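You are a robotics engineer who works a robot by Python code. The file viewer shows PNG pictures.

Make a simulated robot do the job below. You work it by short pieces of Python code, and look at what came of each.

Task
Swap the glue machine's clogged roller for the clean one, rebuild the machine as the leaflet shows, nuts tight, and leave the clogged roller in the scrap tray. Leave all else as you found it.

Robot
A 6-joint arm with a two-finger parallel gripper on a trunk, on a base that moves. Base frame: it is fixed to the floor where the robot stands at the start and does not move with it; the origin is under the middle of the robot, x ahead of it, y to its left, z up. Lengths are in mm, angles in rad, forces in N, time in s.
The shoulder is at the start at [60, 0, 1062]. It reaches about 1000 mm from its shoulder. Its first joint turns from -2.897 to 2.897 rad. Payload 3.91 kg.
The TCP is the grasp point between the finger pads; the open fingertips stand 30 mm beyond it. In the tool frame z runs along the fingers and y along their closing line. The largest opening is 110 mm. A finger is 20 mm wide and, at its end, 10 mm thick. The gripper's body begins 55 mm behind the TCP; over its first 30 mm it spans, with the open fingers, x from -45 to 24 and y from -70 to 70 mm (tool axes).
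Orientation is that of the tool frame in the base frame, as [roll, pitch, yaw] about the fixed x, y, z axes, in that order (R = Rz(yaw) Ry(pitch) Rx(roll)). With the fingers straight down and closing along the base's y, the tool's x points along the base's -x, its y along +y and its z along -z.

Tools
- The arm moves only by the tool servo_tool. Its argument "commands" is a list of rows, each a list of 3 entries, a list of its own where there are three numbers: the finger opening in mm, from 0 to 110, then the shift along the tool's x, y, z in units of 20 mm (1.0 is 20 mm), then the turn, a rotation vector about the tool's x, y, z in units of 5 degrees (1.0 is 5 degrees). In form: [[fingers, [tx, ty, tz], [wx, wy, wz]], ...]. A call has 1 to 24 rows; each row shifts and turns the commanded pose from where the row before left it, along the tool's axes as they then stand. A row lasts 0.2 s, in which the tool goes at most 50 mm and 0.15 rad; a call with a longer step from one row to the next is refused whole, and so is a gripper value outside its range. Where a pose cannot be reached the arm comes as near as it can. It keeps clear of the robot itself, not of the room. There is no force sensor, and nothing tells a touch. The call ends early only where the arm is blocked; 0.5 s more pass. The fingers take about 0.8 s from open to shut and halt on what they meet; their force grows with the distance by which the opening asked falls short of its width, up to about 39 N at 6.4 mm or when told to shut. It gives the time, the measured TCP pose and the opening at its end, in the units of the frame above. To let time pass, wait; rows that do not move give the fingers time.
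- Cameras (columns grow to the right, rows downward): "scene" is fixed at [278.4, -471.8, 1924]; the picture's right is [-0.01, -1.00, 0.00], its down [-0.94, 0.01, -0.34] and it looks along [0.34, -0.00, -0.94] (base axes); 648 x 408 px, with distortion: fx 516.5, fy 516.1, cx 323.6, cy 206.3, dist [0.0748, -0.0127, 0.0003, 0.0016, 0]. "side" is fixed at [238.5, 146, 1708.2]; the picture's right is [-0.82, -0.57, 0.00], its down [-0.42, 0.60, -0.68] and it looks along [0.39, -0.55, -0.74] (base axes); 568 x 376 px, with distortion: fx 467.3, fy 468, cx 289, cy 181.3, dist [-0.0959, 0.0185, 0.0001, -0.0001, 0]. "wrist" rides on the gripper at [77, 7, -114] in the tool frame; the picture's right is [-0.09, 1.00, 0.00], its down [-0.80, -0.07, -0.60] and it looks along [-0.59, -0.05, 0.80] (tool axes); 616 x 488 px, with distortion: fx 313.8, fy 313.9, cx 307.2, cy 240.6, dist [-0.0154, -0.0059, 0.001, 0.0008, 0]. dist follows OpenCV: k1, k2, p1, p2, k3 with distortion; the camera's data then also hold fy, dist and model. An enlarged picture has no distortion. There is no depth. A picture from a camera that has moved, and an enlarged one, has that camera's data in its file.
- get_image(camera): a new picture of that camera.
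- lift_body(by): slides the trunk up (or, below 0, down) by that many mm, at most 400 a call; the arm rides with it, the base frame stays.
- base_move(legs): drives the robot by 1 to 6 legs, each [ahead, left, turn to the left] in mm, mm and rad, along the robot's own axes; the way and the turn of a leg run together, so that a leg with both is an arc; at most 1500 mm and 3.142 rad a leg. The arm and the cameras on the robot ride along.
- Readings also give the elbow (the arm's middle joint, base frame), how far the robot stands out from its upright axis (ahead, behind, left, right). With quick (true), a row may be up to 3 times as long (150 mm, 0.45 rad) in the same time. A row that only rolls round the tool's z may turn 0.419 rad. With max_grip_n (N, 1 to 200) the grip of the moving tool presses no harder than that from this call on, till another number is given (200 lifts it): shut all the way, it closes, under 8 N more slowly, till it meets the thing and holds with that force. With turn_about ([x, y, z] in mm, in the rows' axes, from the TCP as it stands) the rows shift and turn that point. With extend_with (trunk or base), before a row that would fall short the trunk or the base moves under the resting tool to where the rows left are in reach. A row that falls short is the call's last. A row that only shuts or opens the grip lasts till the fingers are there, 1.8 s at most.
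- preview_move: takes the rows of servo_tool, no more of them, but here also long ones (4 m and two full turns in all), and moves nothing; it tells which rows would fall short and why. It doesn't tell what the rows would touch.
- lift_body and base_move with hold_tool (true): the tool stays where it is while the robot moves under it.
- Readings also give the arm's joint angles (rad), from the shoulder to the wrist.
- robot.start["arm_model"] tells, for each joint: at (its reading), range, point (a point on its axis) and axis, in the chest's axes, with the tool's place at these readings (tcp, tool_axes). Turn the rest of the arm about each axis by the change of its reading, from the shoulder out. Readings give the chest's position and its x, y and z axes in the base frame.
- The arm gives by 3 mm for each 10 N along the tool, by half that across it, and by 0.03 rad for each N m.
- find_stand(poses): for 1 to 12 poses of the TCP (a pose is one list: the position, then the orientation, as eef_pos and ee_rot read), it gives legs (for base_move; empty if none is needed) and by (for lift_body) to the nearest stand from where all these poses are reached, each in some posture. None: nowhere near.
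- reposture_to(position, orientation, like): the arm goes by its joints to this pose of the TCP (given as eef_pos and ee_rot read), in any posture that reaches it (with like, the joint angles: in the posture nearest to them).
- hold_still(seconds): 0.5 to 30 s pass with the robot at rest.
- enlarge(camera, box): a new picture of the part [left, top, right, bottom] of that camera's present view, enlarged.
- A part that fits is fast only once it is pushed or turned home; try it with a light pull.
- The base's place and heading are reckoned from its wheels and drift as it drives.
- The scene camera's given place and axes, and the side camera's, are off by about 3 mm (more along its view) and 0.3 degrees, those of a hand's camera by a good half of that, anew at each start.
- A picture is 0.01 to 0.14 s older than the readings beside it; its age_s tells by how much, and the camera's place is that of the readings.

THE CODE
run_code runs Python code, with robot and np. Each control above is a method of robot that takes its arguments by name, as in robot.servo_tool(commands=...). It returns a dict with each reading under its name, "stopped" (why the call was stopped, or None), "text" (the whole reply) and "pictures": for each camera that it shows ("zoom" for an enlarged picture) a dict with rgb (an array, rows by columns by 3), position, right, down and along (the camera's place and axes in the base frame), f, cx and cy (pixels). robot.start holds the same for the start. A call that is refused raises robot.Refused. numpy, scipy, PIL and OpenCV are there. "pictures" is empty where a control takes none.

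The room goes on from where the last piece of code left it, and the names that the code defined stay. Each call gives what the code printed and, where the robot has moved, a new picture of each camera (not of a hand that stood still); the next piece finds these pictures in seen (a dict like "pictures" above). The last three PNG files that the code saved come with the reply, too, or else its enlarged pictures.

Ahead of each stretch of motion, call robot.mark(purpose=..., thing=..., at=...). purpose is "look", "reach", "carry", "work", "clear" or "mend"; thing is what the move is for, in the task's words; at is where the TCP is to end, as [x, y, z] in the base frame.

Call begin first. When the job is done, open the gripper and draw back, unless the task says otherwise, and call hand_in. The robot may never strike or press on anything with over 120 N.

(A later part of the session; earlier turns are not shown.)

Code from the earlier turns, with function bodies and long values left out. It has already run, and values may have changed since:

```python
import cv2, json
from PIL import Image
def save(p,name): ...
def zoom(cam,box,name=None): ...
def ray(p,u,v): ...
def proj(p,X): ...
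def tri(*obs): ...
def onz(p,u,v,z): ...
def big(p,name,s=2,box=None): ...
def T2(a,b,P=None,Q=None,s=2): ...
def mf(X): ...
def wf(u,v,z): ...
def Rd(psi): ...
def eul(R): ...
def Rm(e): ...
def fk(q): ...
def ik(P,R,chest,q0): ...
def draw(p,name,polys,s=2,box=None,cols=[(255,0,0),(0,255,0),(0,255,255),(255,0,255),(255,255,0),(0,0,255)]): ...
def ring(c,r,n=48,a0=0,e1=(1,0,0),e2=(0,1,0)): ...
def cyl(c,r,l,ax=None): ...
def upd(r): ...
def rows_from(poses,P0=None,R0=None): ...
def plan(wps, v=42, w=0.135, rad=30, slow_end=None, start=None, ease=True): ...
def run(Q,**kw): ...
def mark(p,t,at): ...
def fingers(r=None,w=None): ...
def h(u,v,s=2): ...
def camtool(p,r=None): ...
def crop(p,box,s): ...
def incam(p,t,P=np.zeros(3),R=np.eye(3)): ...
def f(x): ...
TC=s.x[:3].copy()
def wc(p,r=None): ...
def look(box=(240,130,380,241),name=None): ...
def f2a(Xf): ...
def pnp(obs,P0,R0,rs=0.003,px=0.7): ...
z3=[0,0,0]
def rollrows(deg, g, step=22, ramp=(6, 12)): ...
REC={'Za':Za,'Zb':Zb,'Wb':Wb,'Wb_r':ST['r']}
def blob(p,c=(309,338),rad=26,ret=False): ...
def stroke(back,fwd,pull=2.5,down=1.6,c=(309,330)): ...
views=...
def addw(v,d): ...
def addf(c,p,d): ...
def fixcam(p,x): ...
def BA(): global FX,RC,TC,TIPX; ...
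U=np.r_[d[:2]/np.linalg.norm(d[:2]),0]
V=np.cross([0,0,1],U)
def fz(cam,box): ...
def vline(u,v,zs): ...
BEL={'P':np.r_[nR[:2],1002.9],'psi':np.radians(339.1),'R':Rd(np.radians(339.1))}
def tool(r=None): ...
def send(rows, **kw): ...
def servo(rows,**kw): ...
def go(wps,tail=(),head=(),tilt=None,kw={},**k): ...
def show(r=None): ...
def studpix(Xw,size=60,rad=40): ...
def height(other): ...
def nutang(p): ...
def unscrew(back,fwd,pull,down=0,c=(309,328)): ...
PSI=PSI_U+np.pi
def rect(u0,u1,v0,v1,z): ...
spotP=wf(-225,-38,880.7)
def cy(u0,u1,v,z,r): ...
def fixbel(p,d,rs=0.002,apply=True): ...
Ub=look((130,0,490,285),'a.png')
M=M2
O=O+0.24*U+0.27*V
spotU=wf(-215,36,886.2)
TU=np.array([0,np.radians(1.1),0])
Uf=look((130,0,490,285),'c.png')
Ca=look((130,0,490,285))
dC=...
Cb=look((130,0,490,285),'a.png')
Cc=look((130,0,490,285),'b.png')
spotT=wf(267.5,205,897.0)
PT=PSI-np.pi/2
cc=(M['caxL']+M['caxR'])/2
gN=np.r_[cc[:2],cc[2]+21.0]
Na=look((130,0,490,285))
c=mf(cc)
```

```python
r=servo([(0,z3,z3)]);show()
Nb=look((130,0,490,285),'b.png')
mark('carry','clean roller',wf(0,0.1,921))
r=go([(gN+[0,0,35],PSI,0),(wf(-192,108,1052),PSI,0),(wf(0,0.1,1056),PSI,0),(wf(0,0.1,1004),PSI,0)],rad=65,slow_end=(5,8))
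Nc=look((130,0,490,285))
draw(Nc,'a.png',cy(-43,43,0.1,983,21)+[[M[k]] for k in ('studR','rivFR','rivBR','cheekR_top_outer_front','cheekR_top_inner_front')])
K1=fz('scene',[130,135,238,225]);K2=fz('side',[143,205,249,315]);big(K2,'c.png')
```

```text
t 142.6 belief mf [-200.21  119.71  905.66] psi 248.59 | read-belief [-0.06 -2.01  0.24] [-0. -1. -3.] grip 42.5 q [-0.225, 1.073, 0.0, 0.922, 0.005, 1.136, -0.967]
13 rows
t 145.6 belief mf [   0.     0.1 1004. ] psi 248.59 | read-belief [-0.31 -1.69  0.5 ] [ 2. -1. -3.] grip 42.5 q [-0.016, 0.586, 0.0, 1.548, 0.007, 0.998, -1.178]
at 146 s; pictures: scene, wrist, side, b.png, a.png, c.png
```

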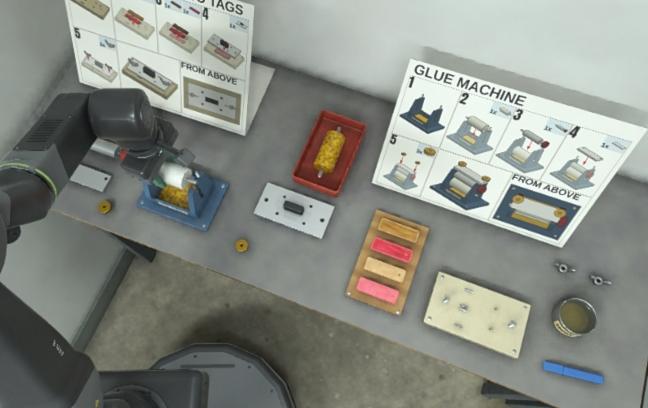

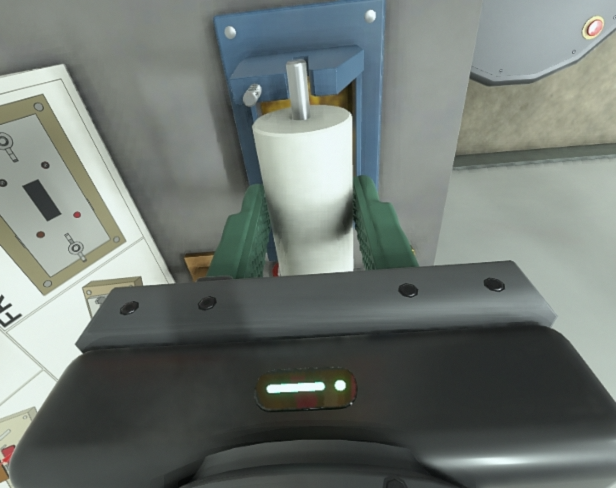

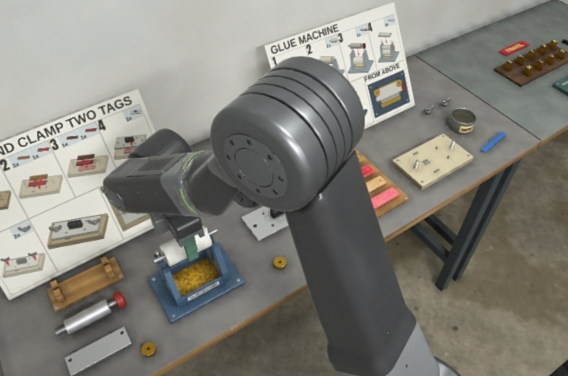

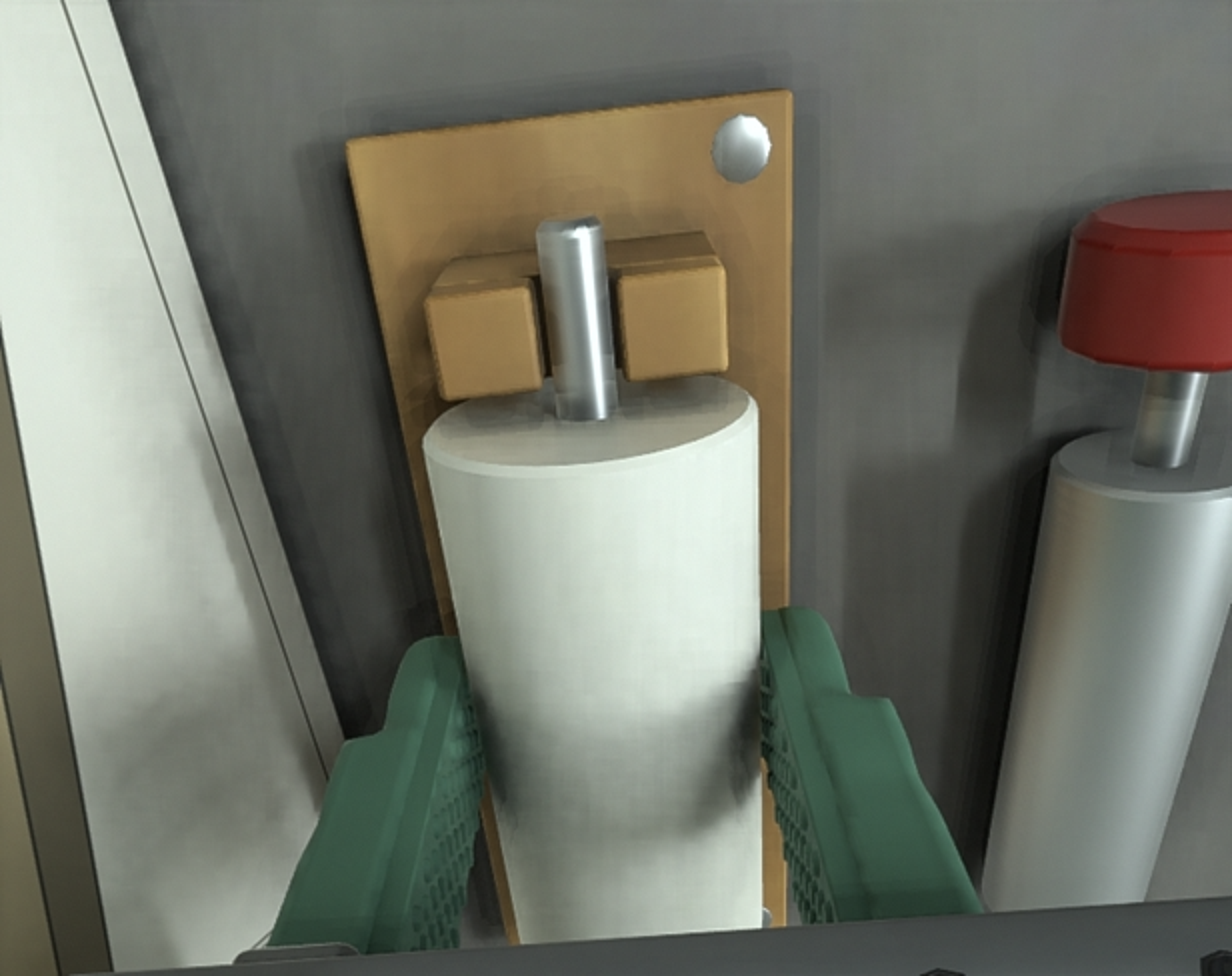

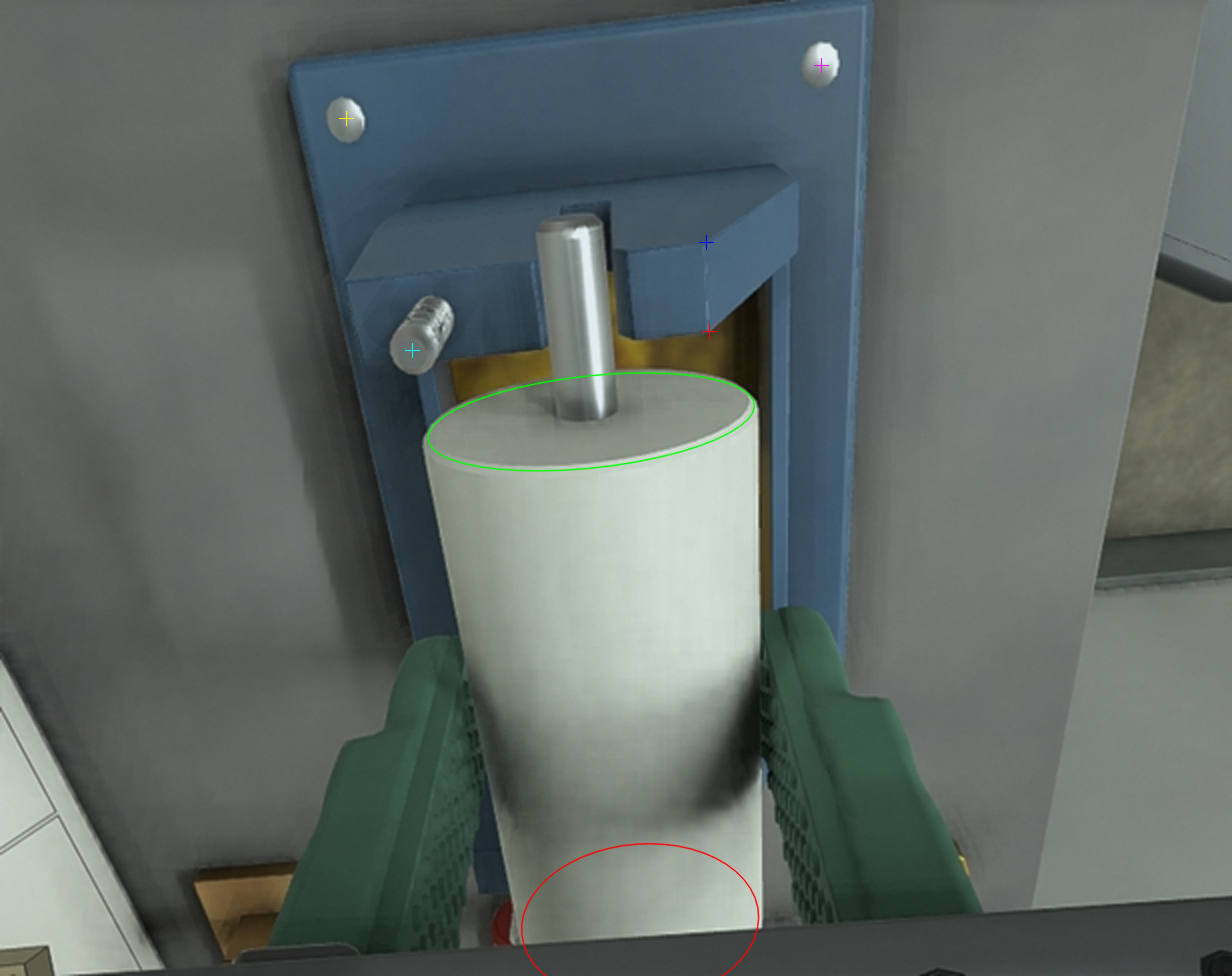

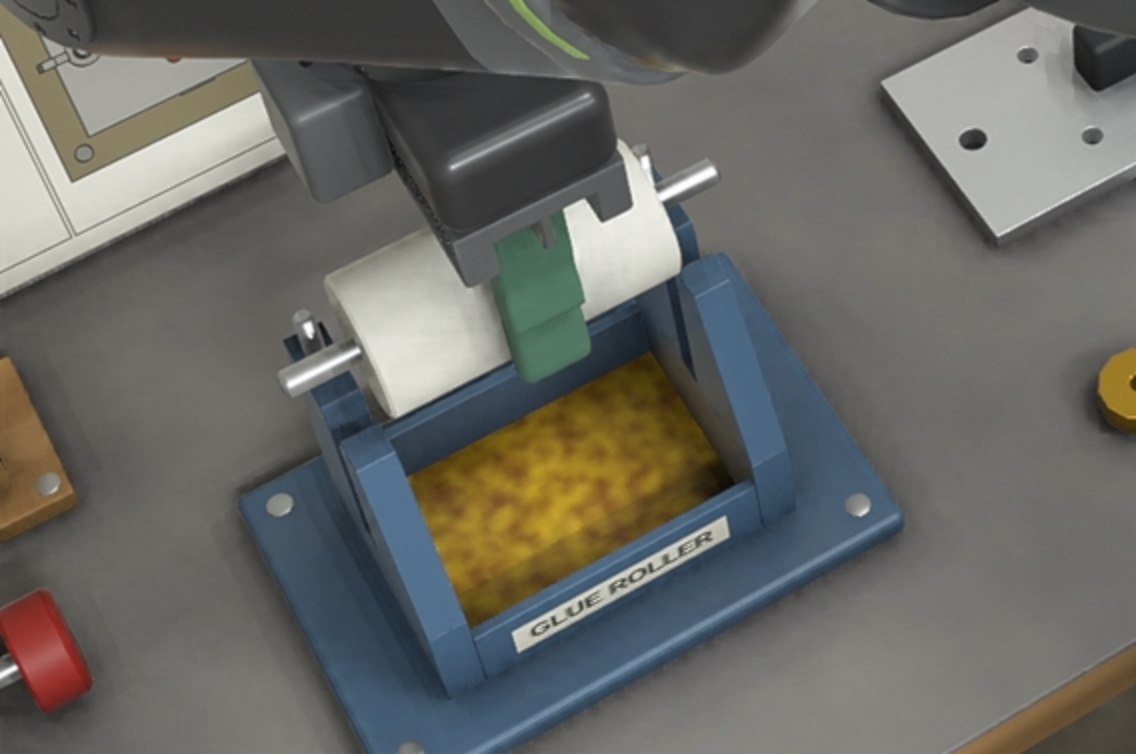

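```python
r=go([(wf(0,0.1,920.6),PSI,0)],v=11,slow_end=(4,4))
Nd=look((130,0,490,285),'a.png')
fixbel(Nd,{},apply=False) if False else None
big(REC['clog_grip'][0],'b.png')
```

```text
9 rows
t 148.4 belief mf [  0.    0.1 920.6] psi 248.59 | read-belief [-1.61 -0.79 -0.3 ] [ 3. -1. -2.] grip 42.5 q [-0.016, 0.733, 0.0, 1.606, 0.01, 0.796, -1.183]
at 148 s; pictures: scene, wrist, side, a.png, b.png
```

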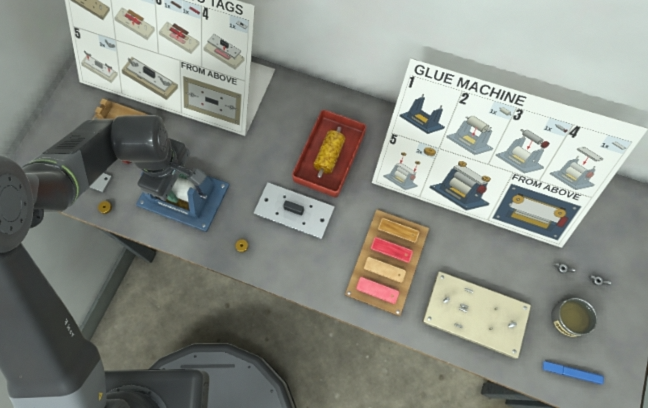

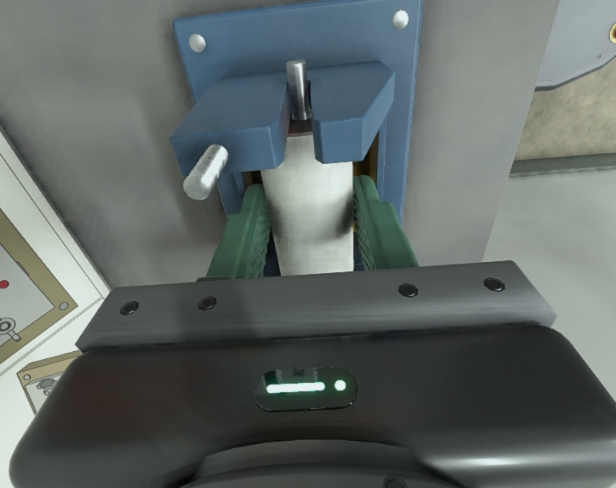

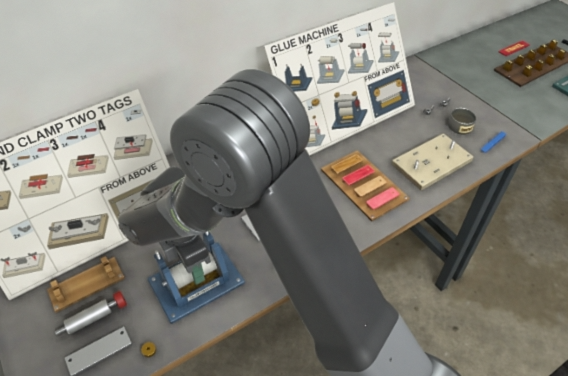

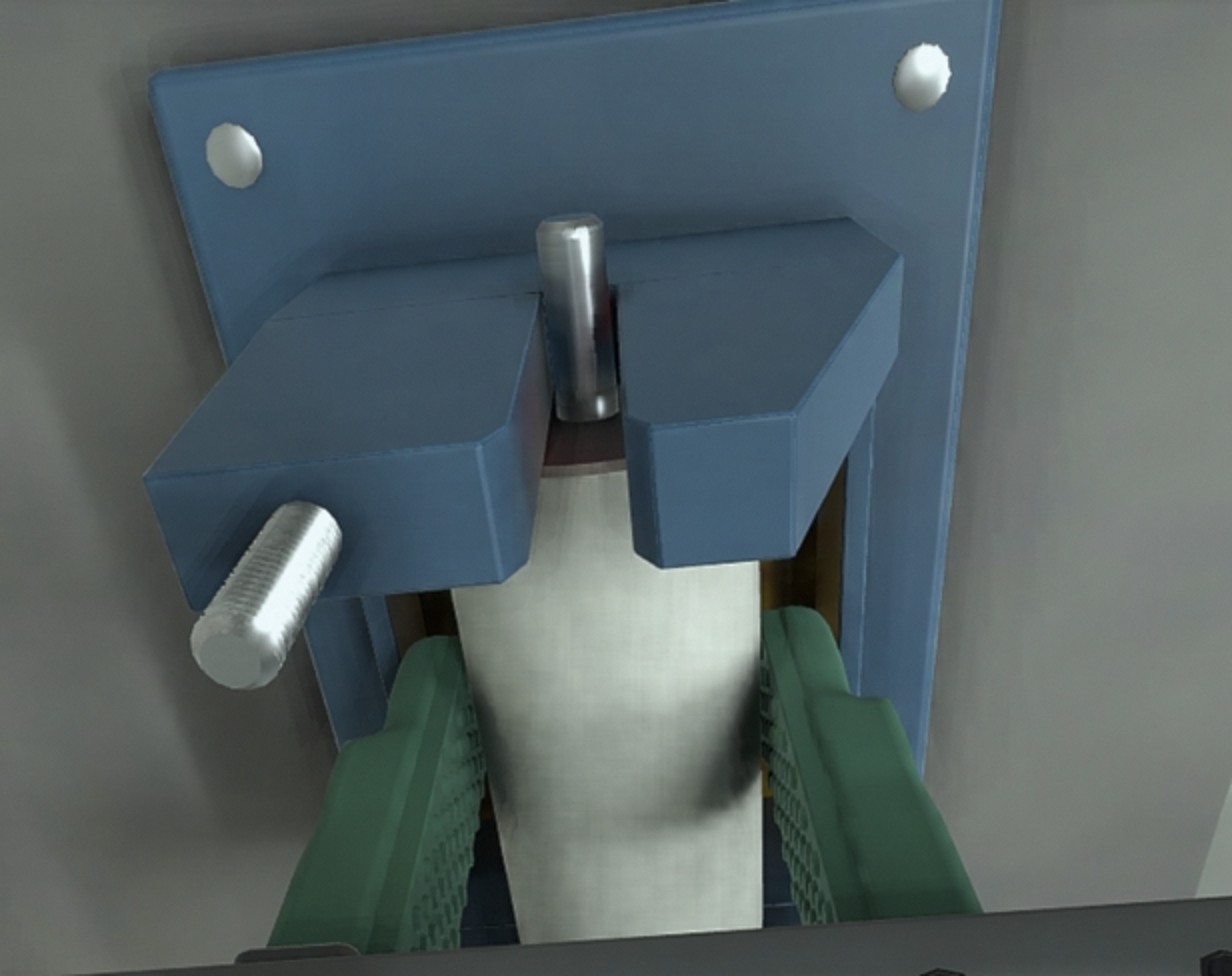

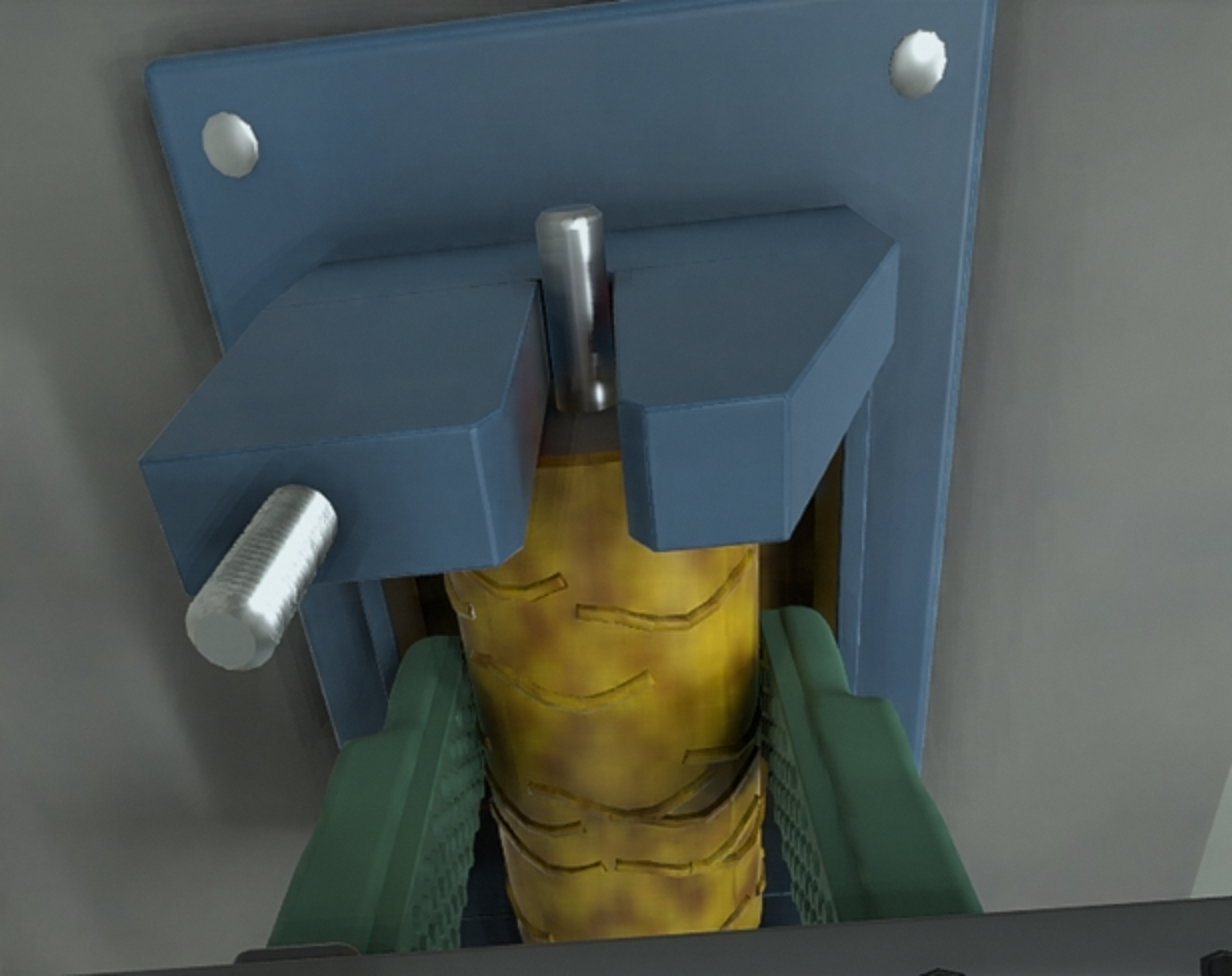

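```python
mark('clear','clean roller',wf(0,0.1,1030))
r=servo([(54,z3,z3)]);Ne=look((130,0,490,285),'c.png')
mark('reach','upper roller with knob',spotU)
r=go([(wf(0,0.1,1045),PSI,54),(wf(-205,35,1035),PSI,46),(spotU+[0,0,35],PSI,44),(spotU,PSI,44)],rad=65,slow_end=(8,7),tilt=TU)
Ug=look((130,0,490,285),'a.png')
def blend(a,b,name):
    A=np.asarray(a['rgb']).astype(np.uint8);B=np.asarray(b['rgb']).astype(np.uint8)
    ga=cv2.cvtColor(A,cv2.COLOR_RGB2GRAY);gb=cv2.cvtColor(B,cv2.COLOR_RGB2GRAY)
    Image.fromarray(cv2.resize(np.dstack([ga,gb,gb]),None,fx=2,fy=2,interpolation=cv2.INTER_CUBIC)).save(name)
blend(Ug,Uf,'b.png')
```

```text
15 rows
t 152.5 belief mf [-215.    36.   886.2] psi 248.59 | read-belief [-0.12 -1.34  0.1 ] [ 1. -1.  1.] grip 44.4 q [-0.328, 0.988, 0.0, 1.183, -0.012, 0.974, -0.857]
at 153 s; pictures: scene, wrist, side, c.png, a.png, b.png
```

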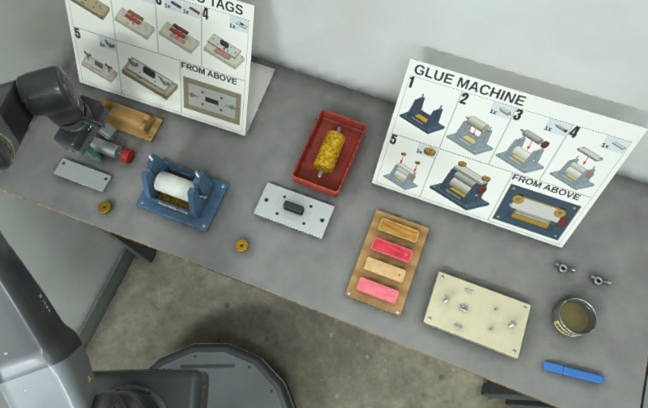

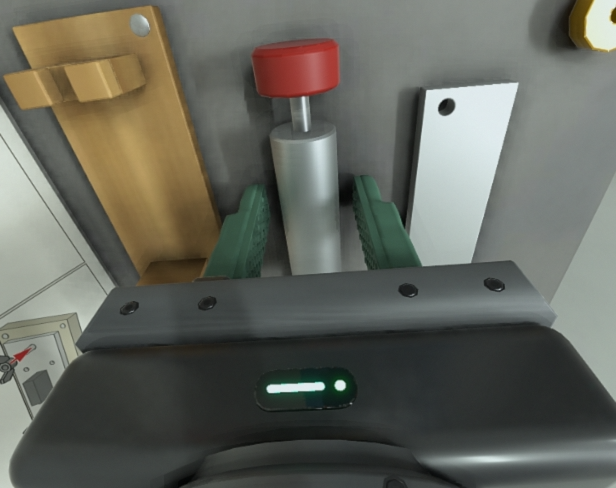

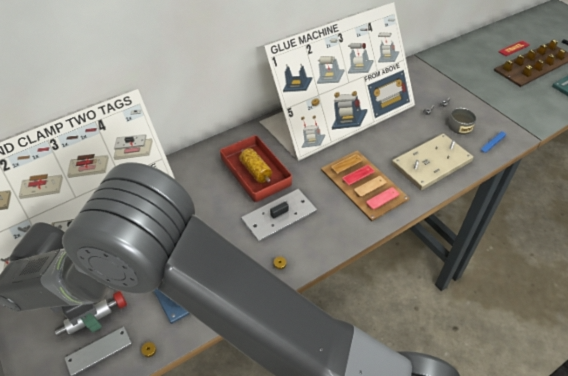

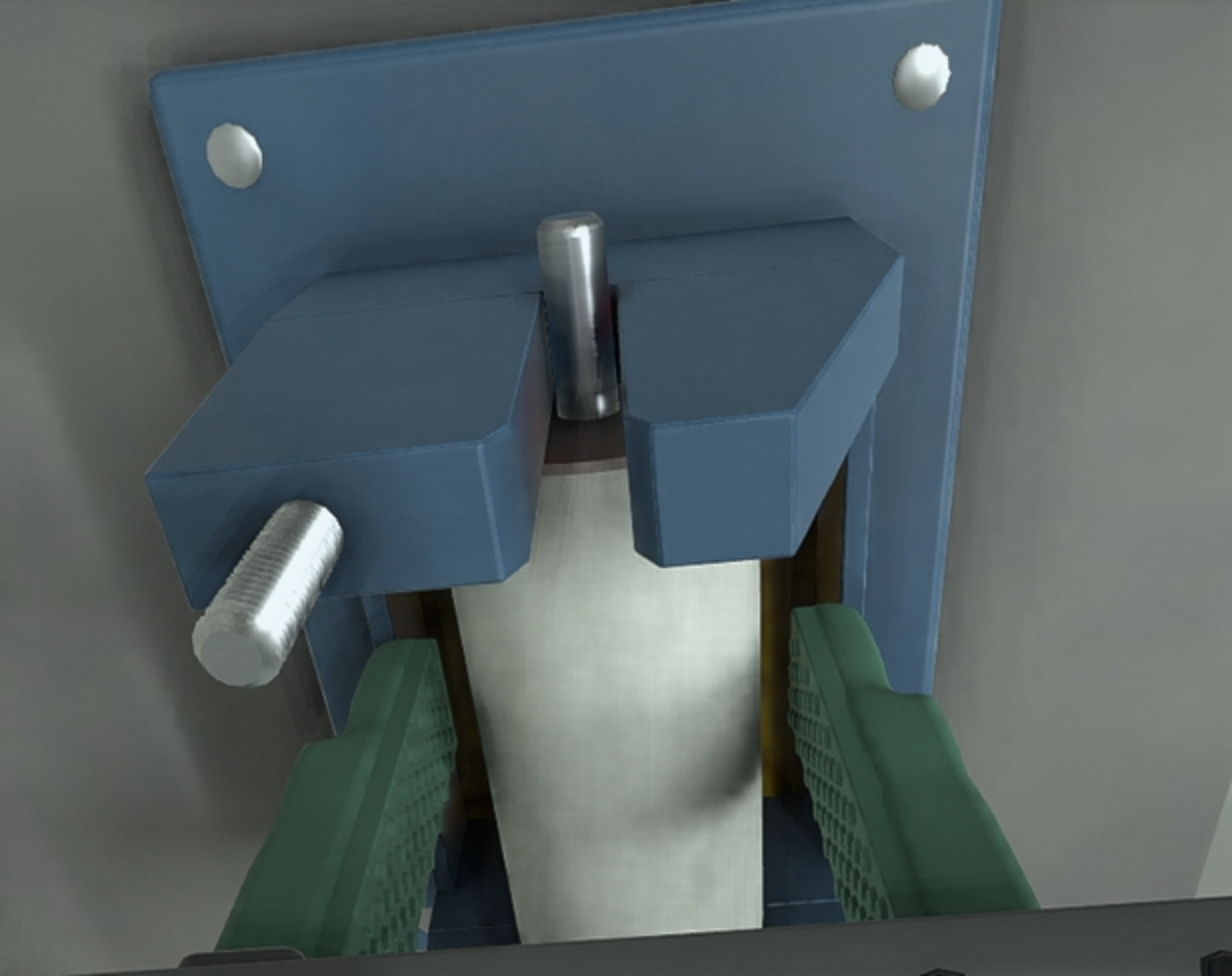

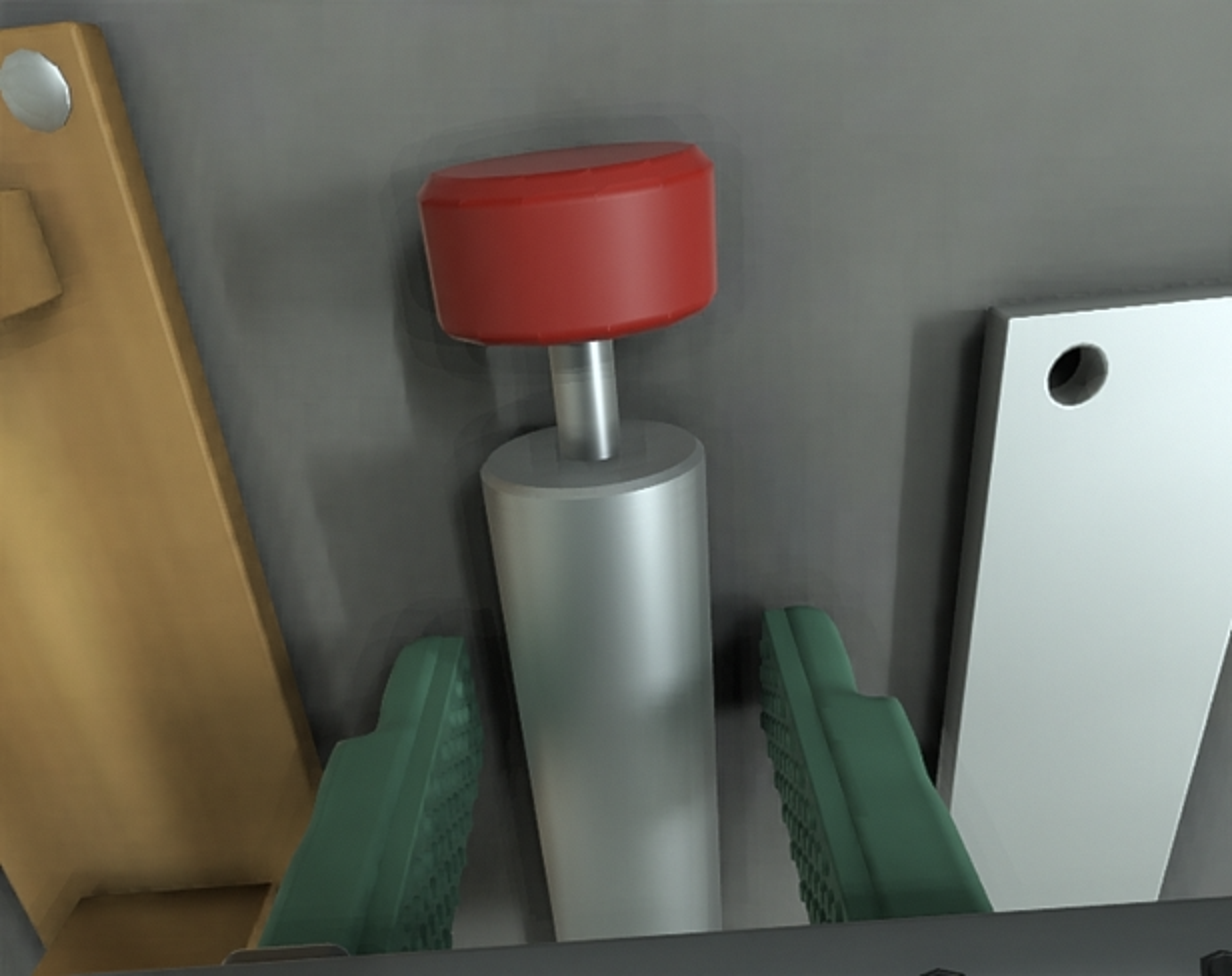

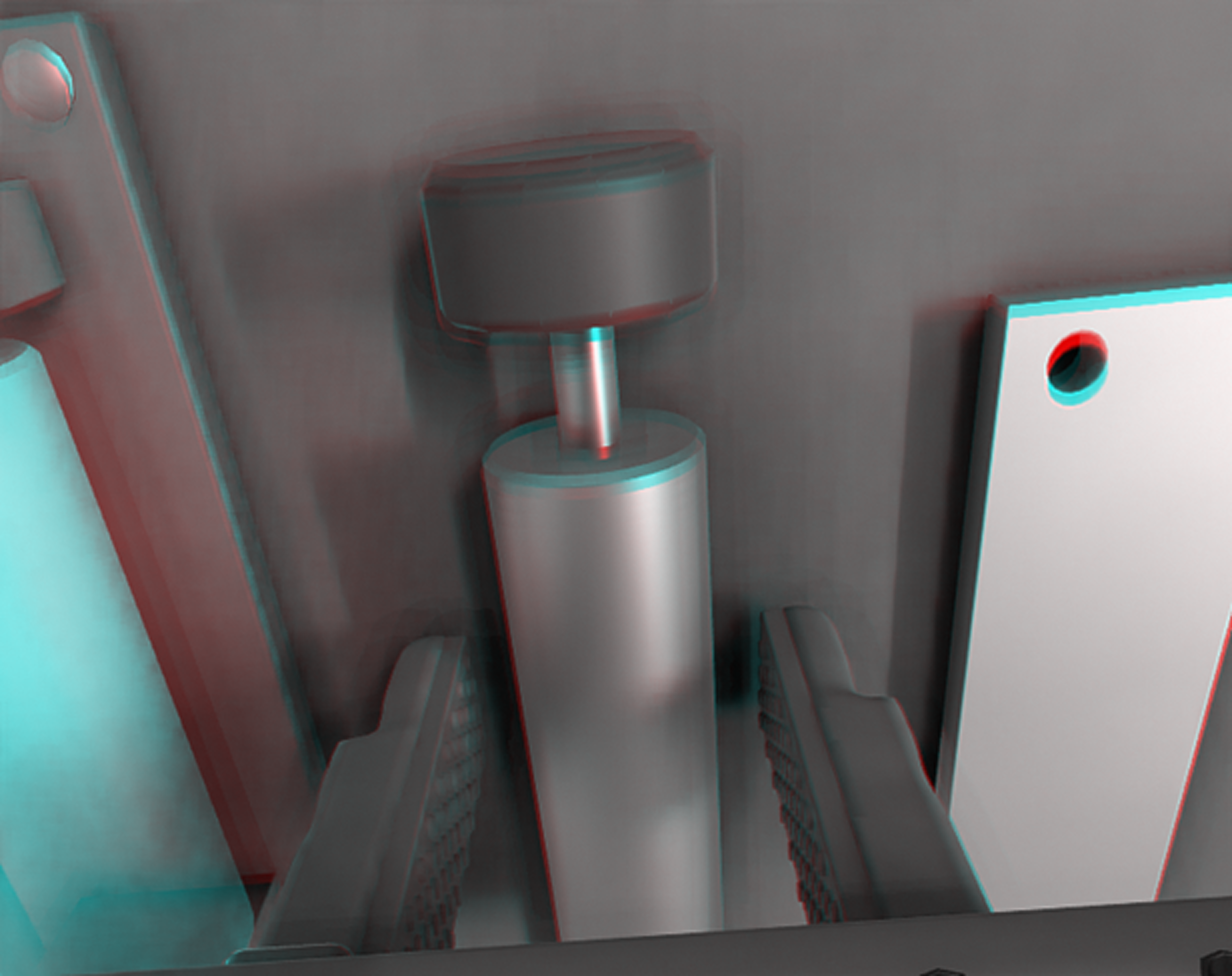

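```python
r=servo([(0,z3,z3)]);show()
mark('carry','upper roller with knob',wf(4.9,0.1,955))
r=go([(spotU+[0,0,35],PSI,0),(wf(-208,35,1048),PSI,0),(wf(4.9,0.1,1050),PSI,0),(wf(4.9,0.1,998),PSI,0)],rad=65,slow_end=(5,8),tilt=z3)
Uh=look((130,0,490,285))
draw(Uh,'a.png',cy(-43,43,0.1,978.5,15)+cy(60,76,0.1,978.5,17)+[[M[k]] for k in ('studR','rivFR','rivBR','cheekR_top_outer_front','cheekR_top_inner_front')])
K2=fz('side',[143,205,249,315]);big(K2,'b.png');K1=fz('scene',[150,145,230,215]);big(K1,'c.png')
```

```text
t 154.3 belief mf [-215.    36.   886.2] psi 248.59 | read-belief [ 0.08 -1.34 -0.2 ] [-1. -5. -0.] grip 28.9 q [-0.33, 0.986, 0.0, 1.189, -0.017, 0.965, -0.853]
14 rows
t 157.5 belief mf [  4.9   0.1 998. ] psi 248.59 | read-belief [-1.42 -1.73 -1.3 ] [ 1.  1. -2.] grip 28.9 q [-0.007, 0.595, 0.0, 1.559, 0.007, 0.983, -1.19]
at 158 s; pictures: scene, wrist, side, a.png, b.png, c.png
```

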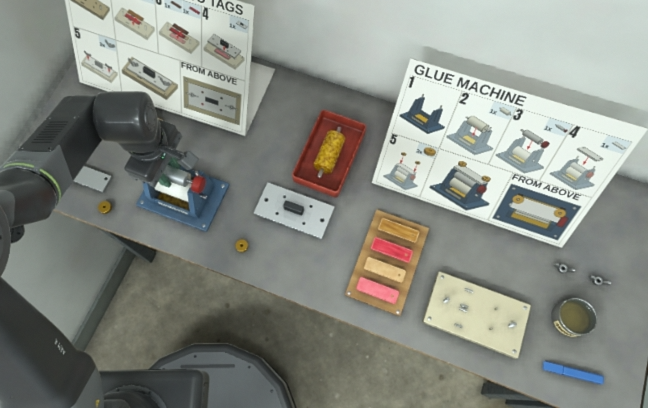

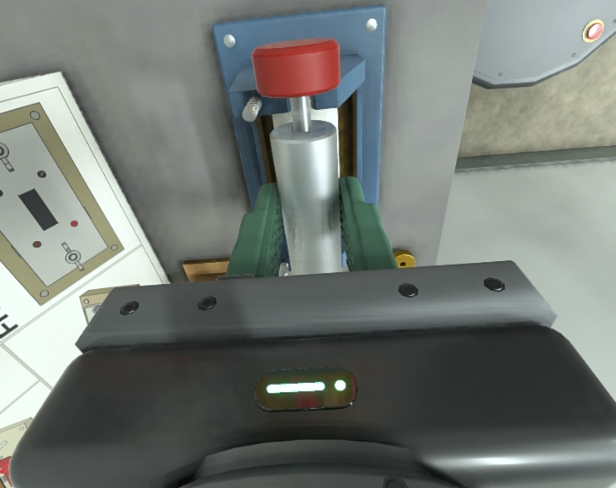

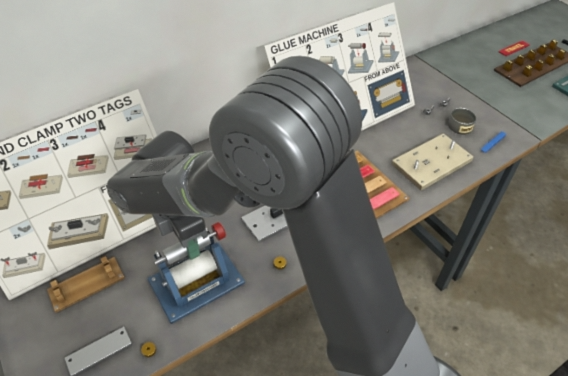

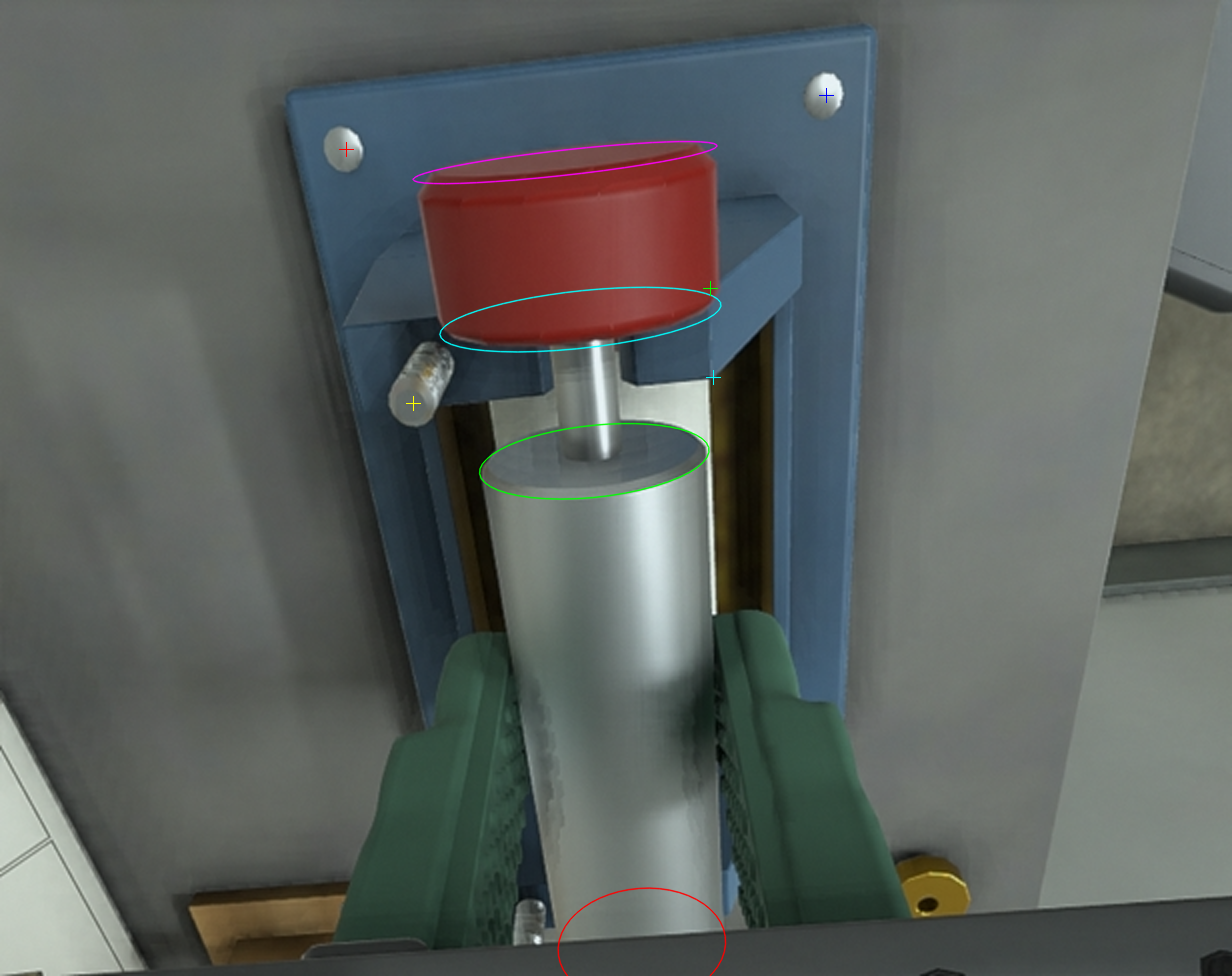

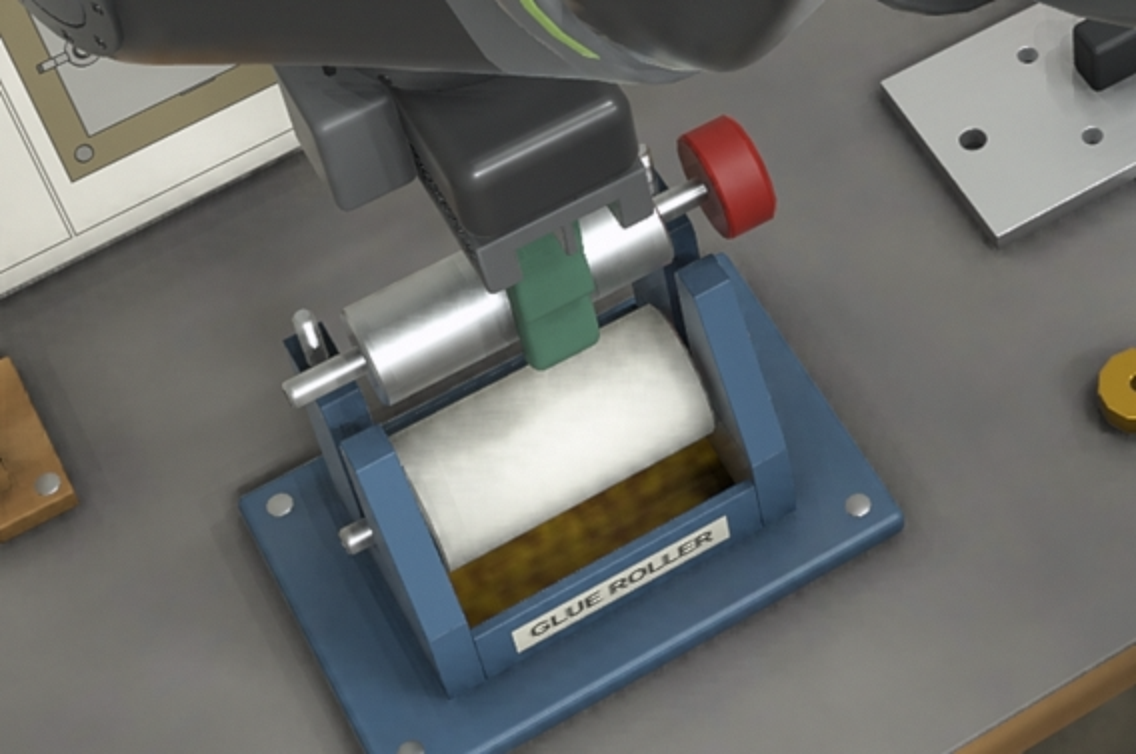

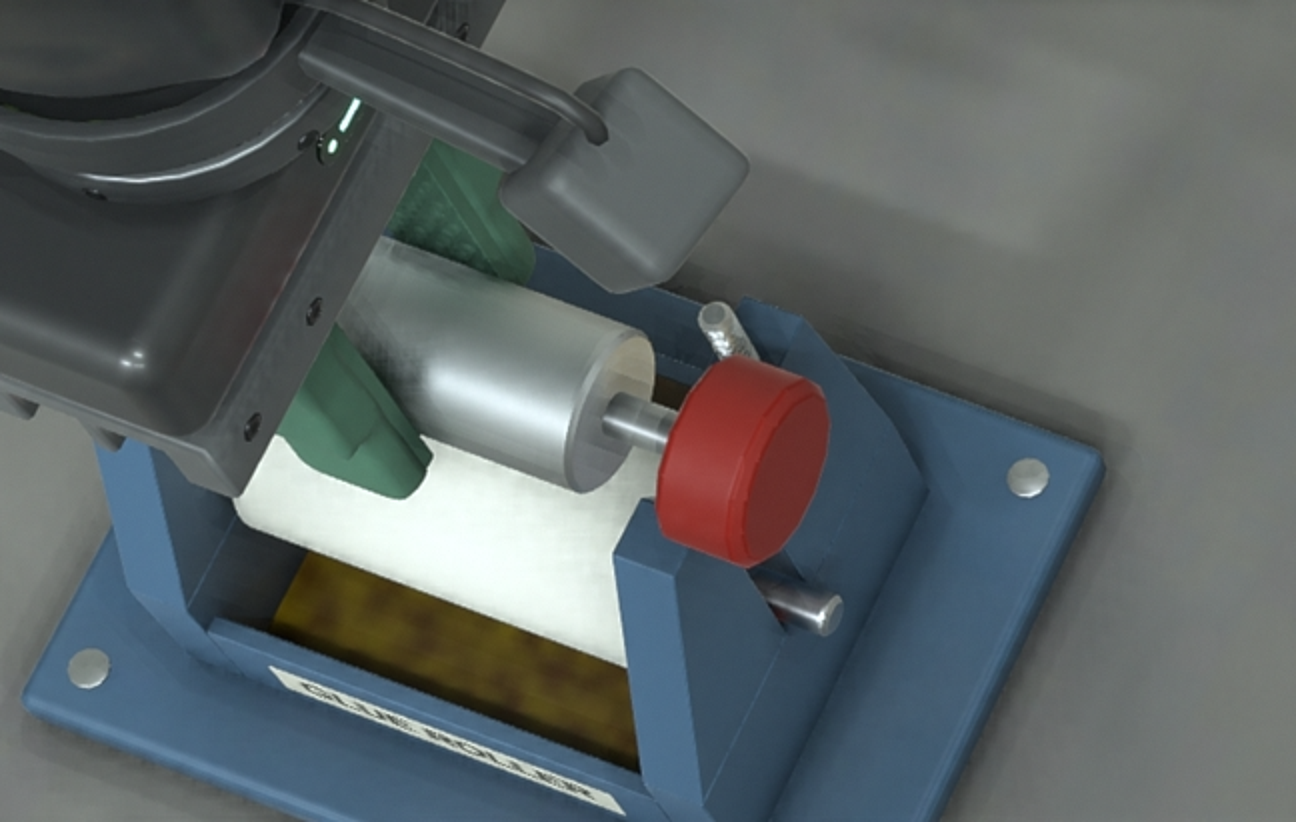

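```python
r=go([(wf(5.0,0.3,954.6),PSI,0)],v=10,slow_end=(4,4))
Ui=look((130,0,490,285),'a.png');blend(Ui,Ub,'b.png')
```

```text
6 rows
t 159.5 belief mf [  5.    0.3 954.6] psi 248.59 | read-belief [ 0.03 -2.46  0.5 ] [ 2. -1. -2.] grip 28.9 q [-0.007, 0.668, 0.0, 1.59, 0.009, 0.876, -1.192]
at 160 s; pictures: scene, wrist, side, a.png, b.png
```

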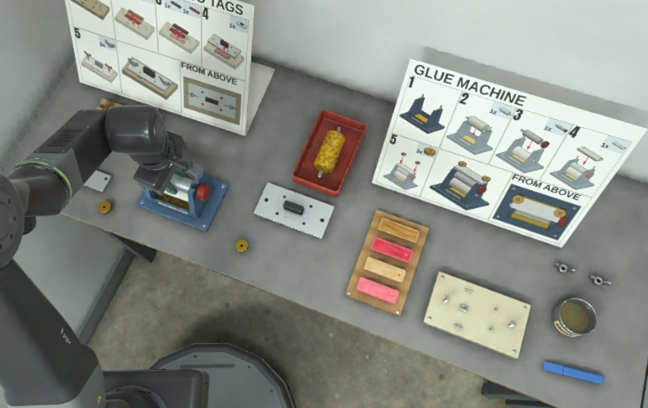

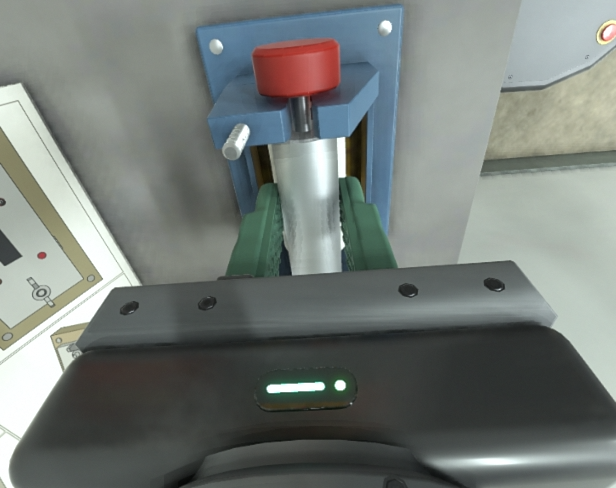

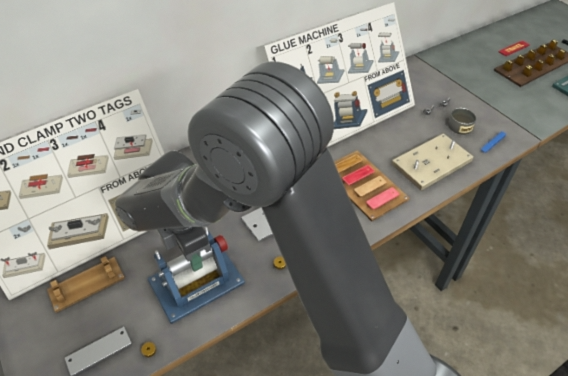

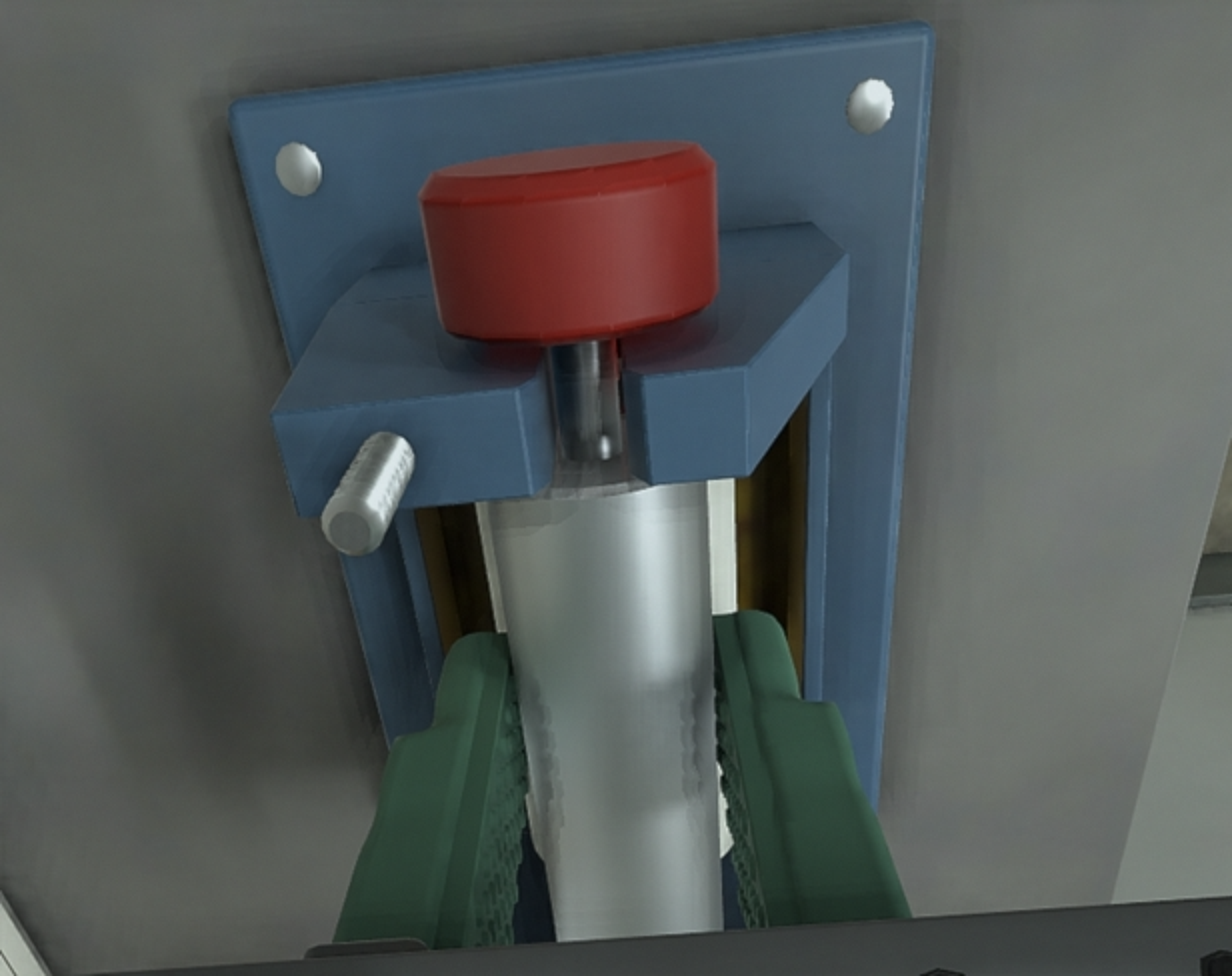

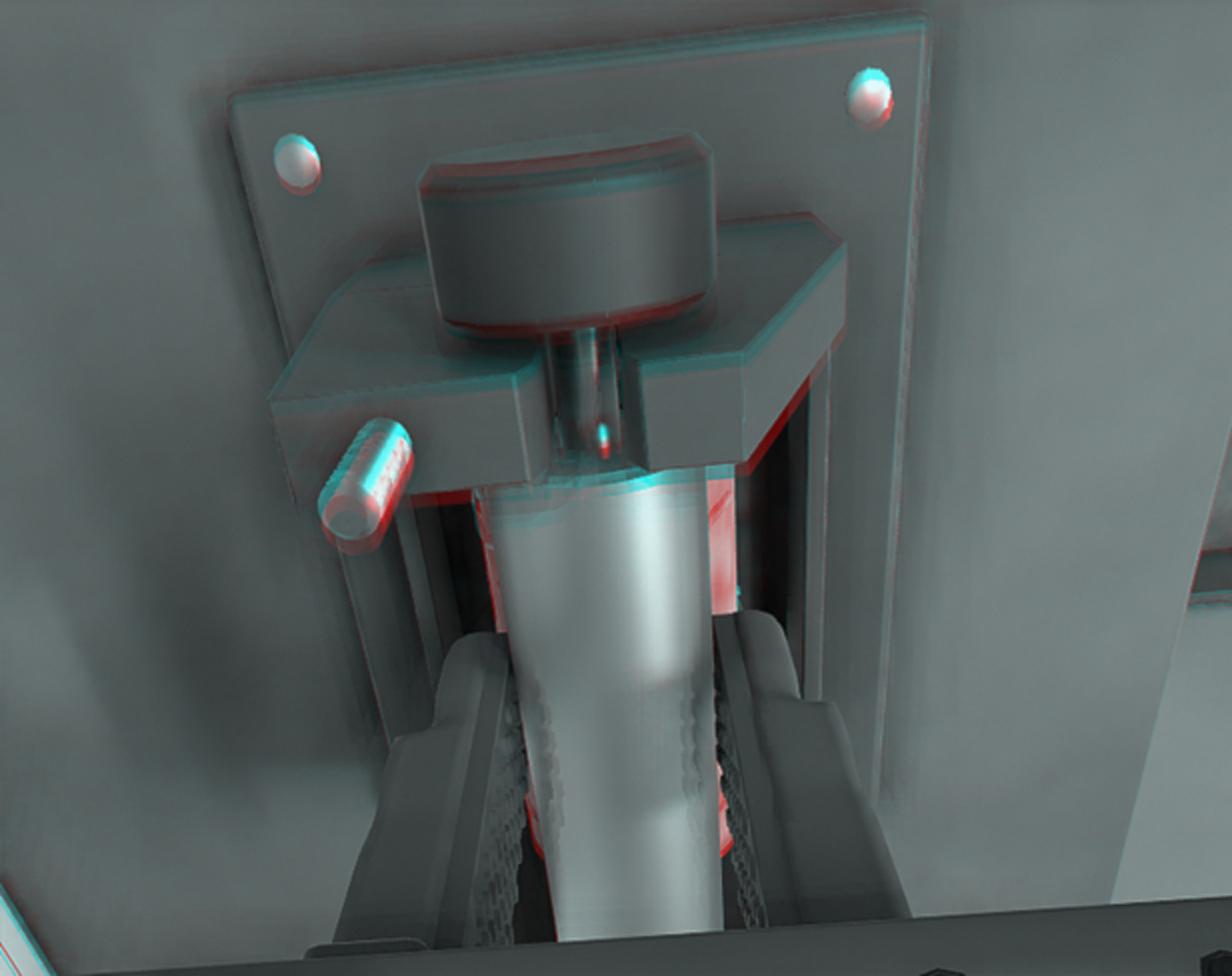

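```python
mark('clear','upper roller with knob',wf(5,0.3,1030))
r=servo([(44,z3,z3)]);Uj=look((130,0,490,285),'c.png')
hp=mf(onz(Ug,*h(1077,374),858.5));print(hp)
Pg=REC['plate_grip'][0];o,d=ray(incam(Pg,TC),*h(504,352));holeT=o+d*(23-o[2])/d[2];print('hole in tool at first grip',holeT)
gP=wf(hp[0]-holeT[0],hp[1]+holeT[1],881.5);print(mf(gP),mf(spotP))
mark('reach','top plate',gP)
r=go([(wf(5,0.3,1045),PSI,46),(gP+[0,0,150]+12*U,PSI,54),(gP+[0,0,35],PSI,54),(gP,PSI,54)],rad=65,slow_end=(8,6))
Pe=look((130,0,490,285),'a.png');blend(Pe,Pg,'b.png')
```

```text
[-174.09  -28.82  858.5 ]
hole in tool at first grip [ 51.19 -10.06  23.  ]
[-225.28  -38.87  881.5 ] [-225.24  -38.27  880.7 ]
15 rows
t 164.4 belief mf [-225.28  -38.87  881.5 ] psi 248.59 | read-belief [-0.87 -0.65 -0.6 ] [-2. -1. -0.] grip 53.9 q [-0.426, 0.906, 0.0, 1.388, 0.002, 0.84, -0.768]
at 164 s; pictures: scene, wrist, side, c.png, a.png, b.png
```

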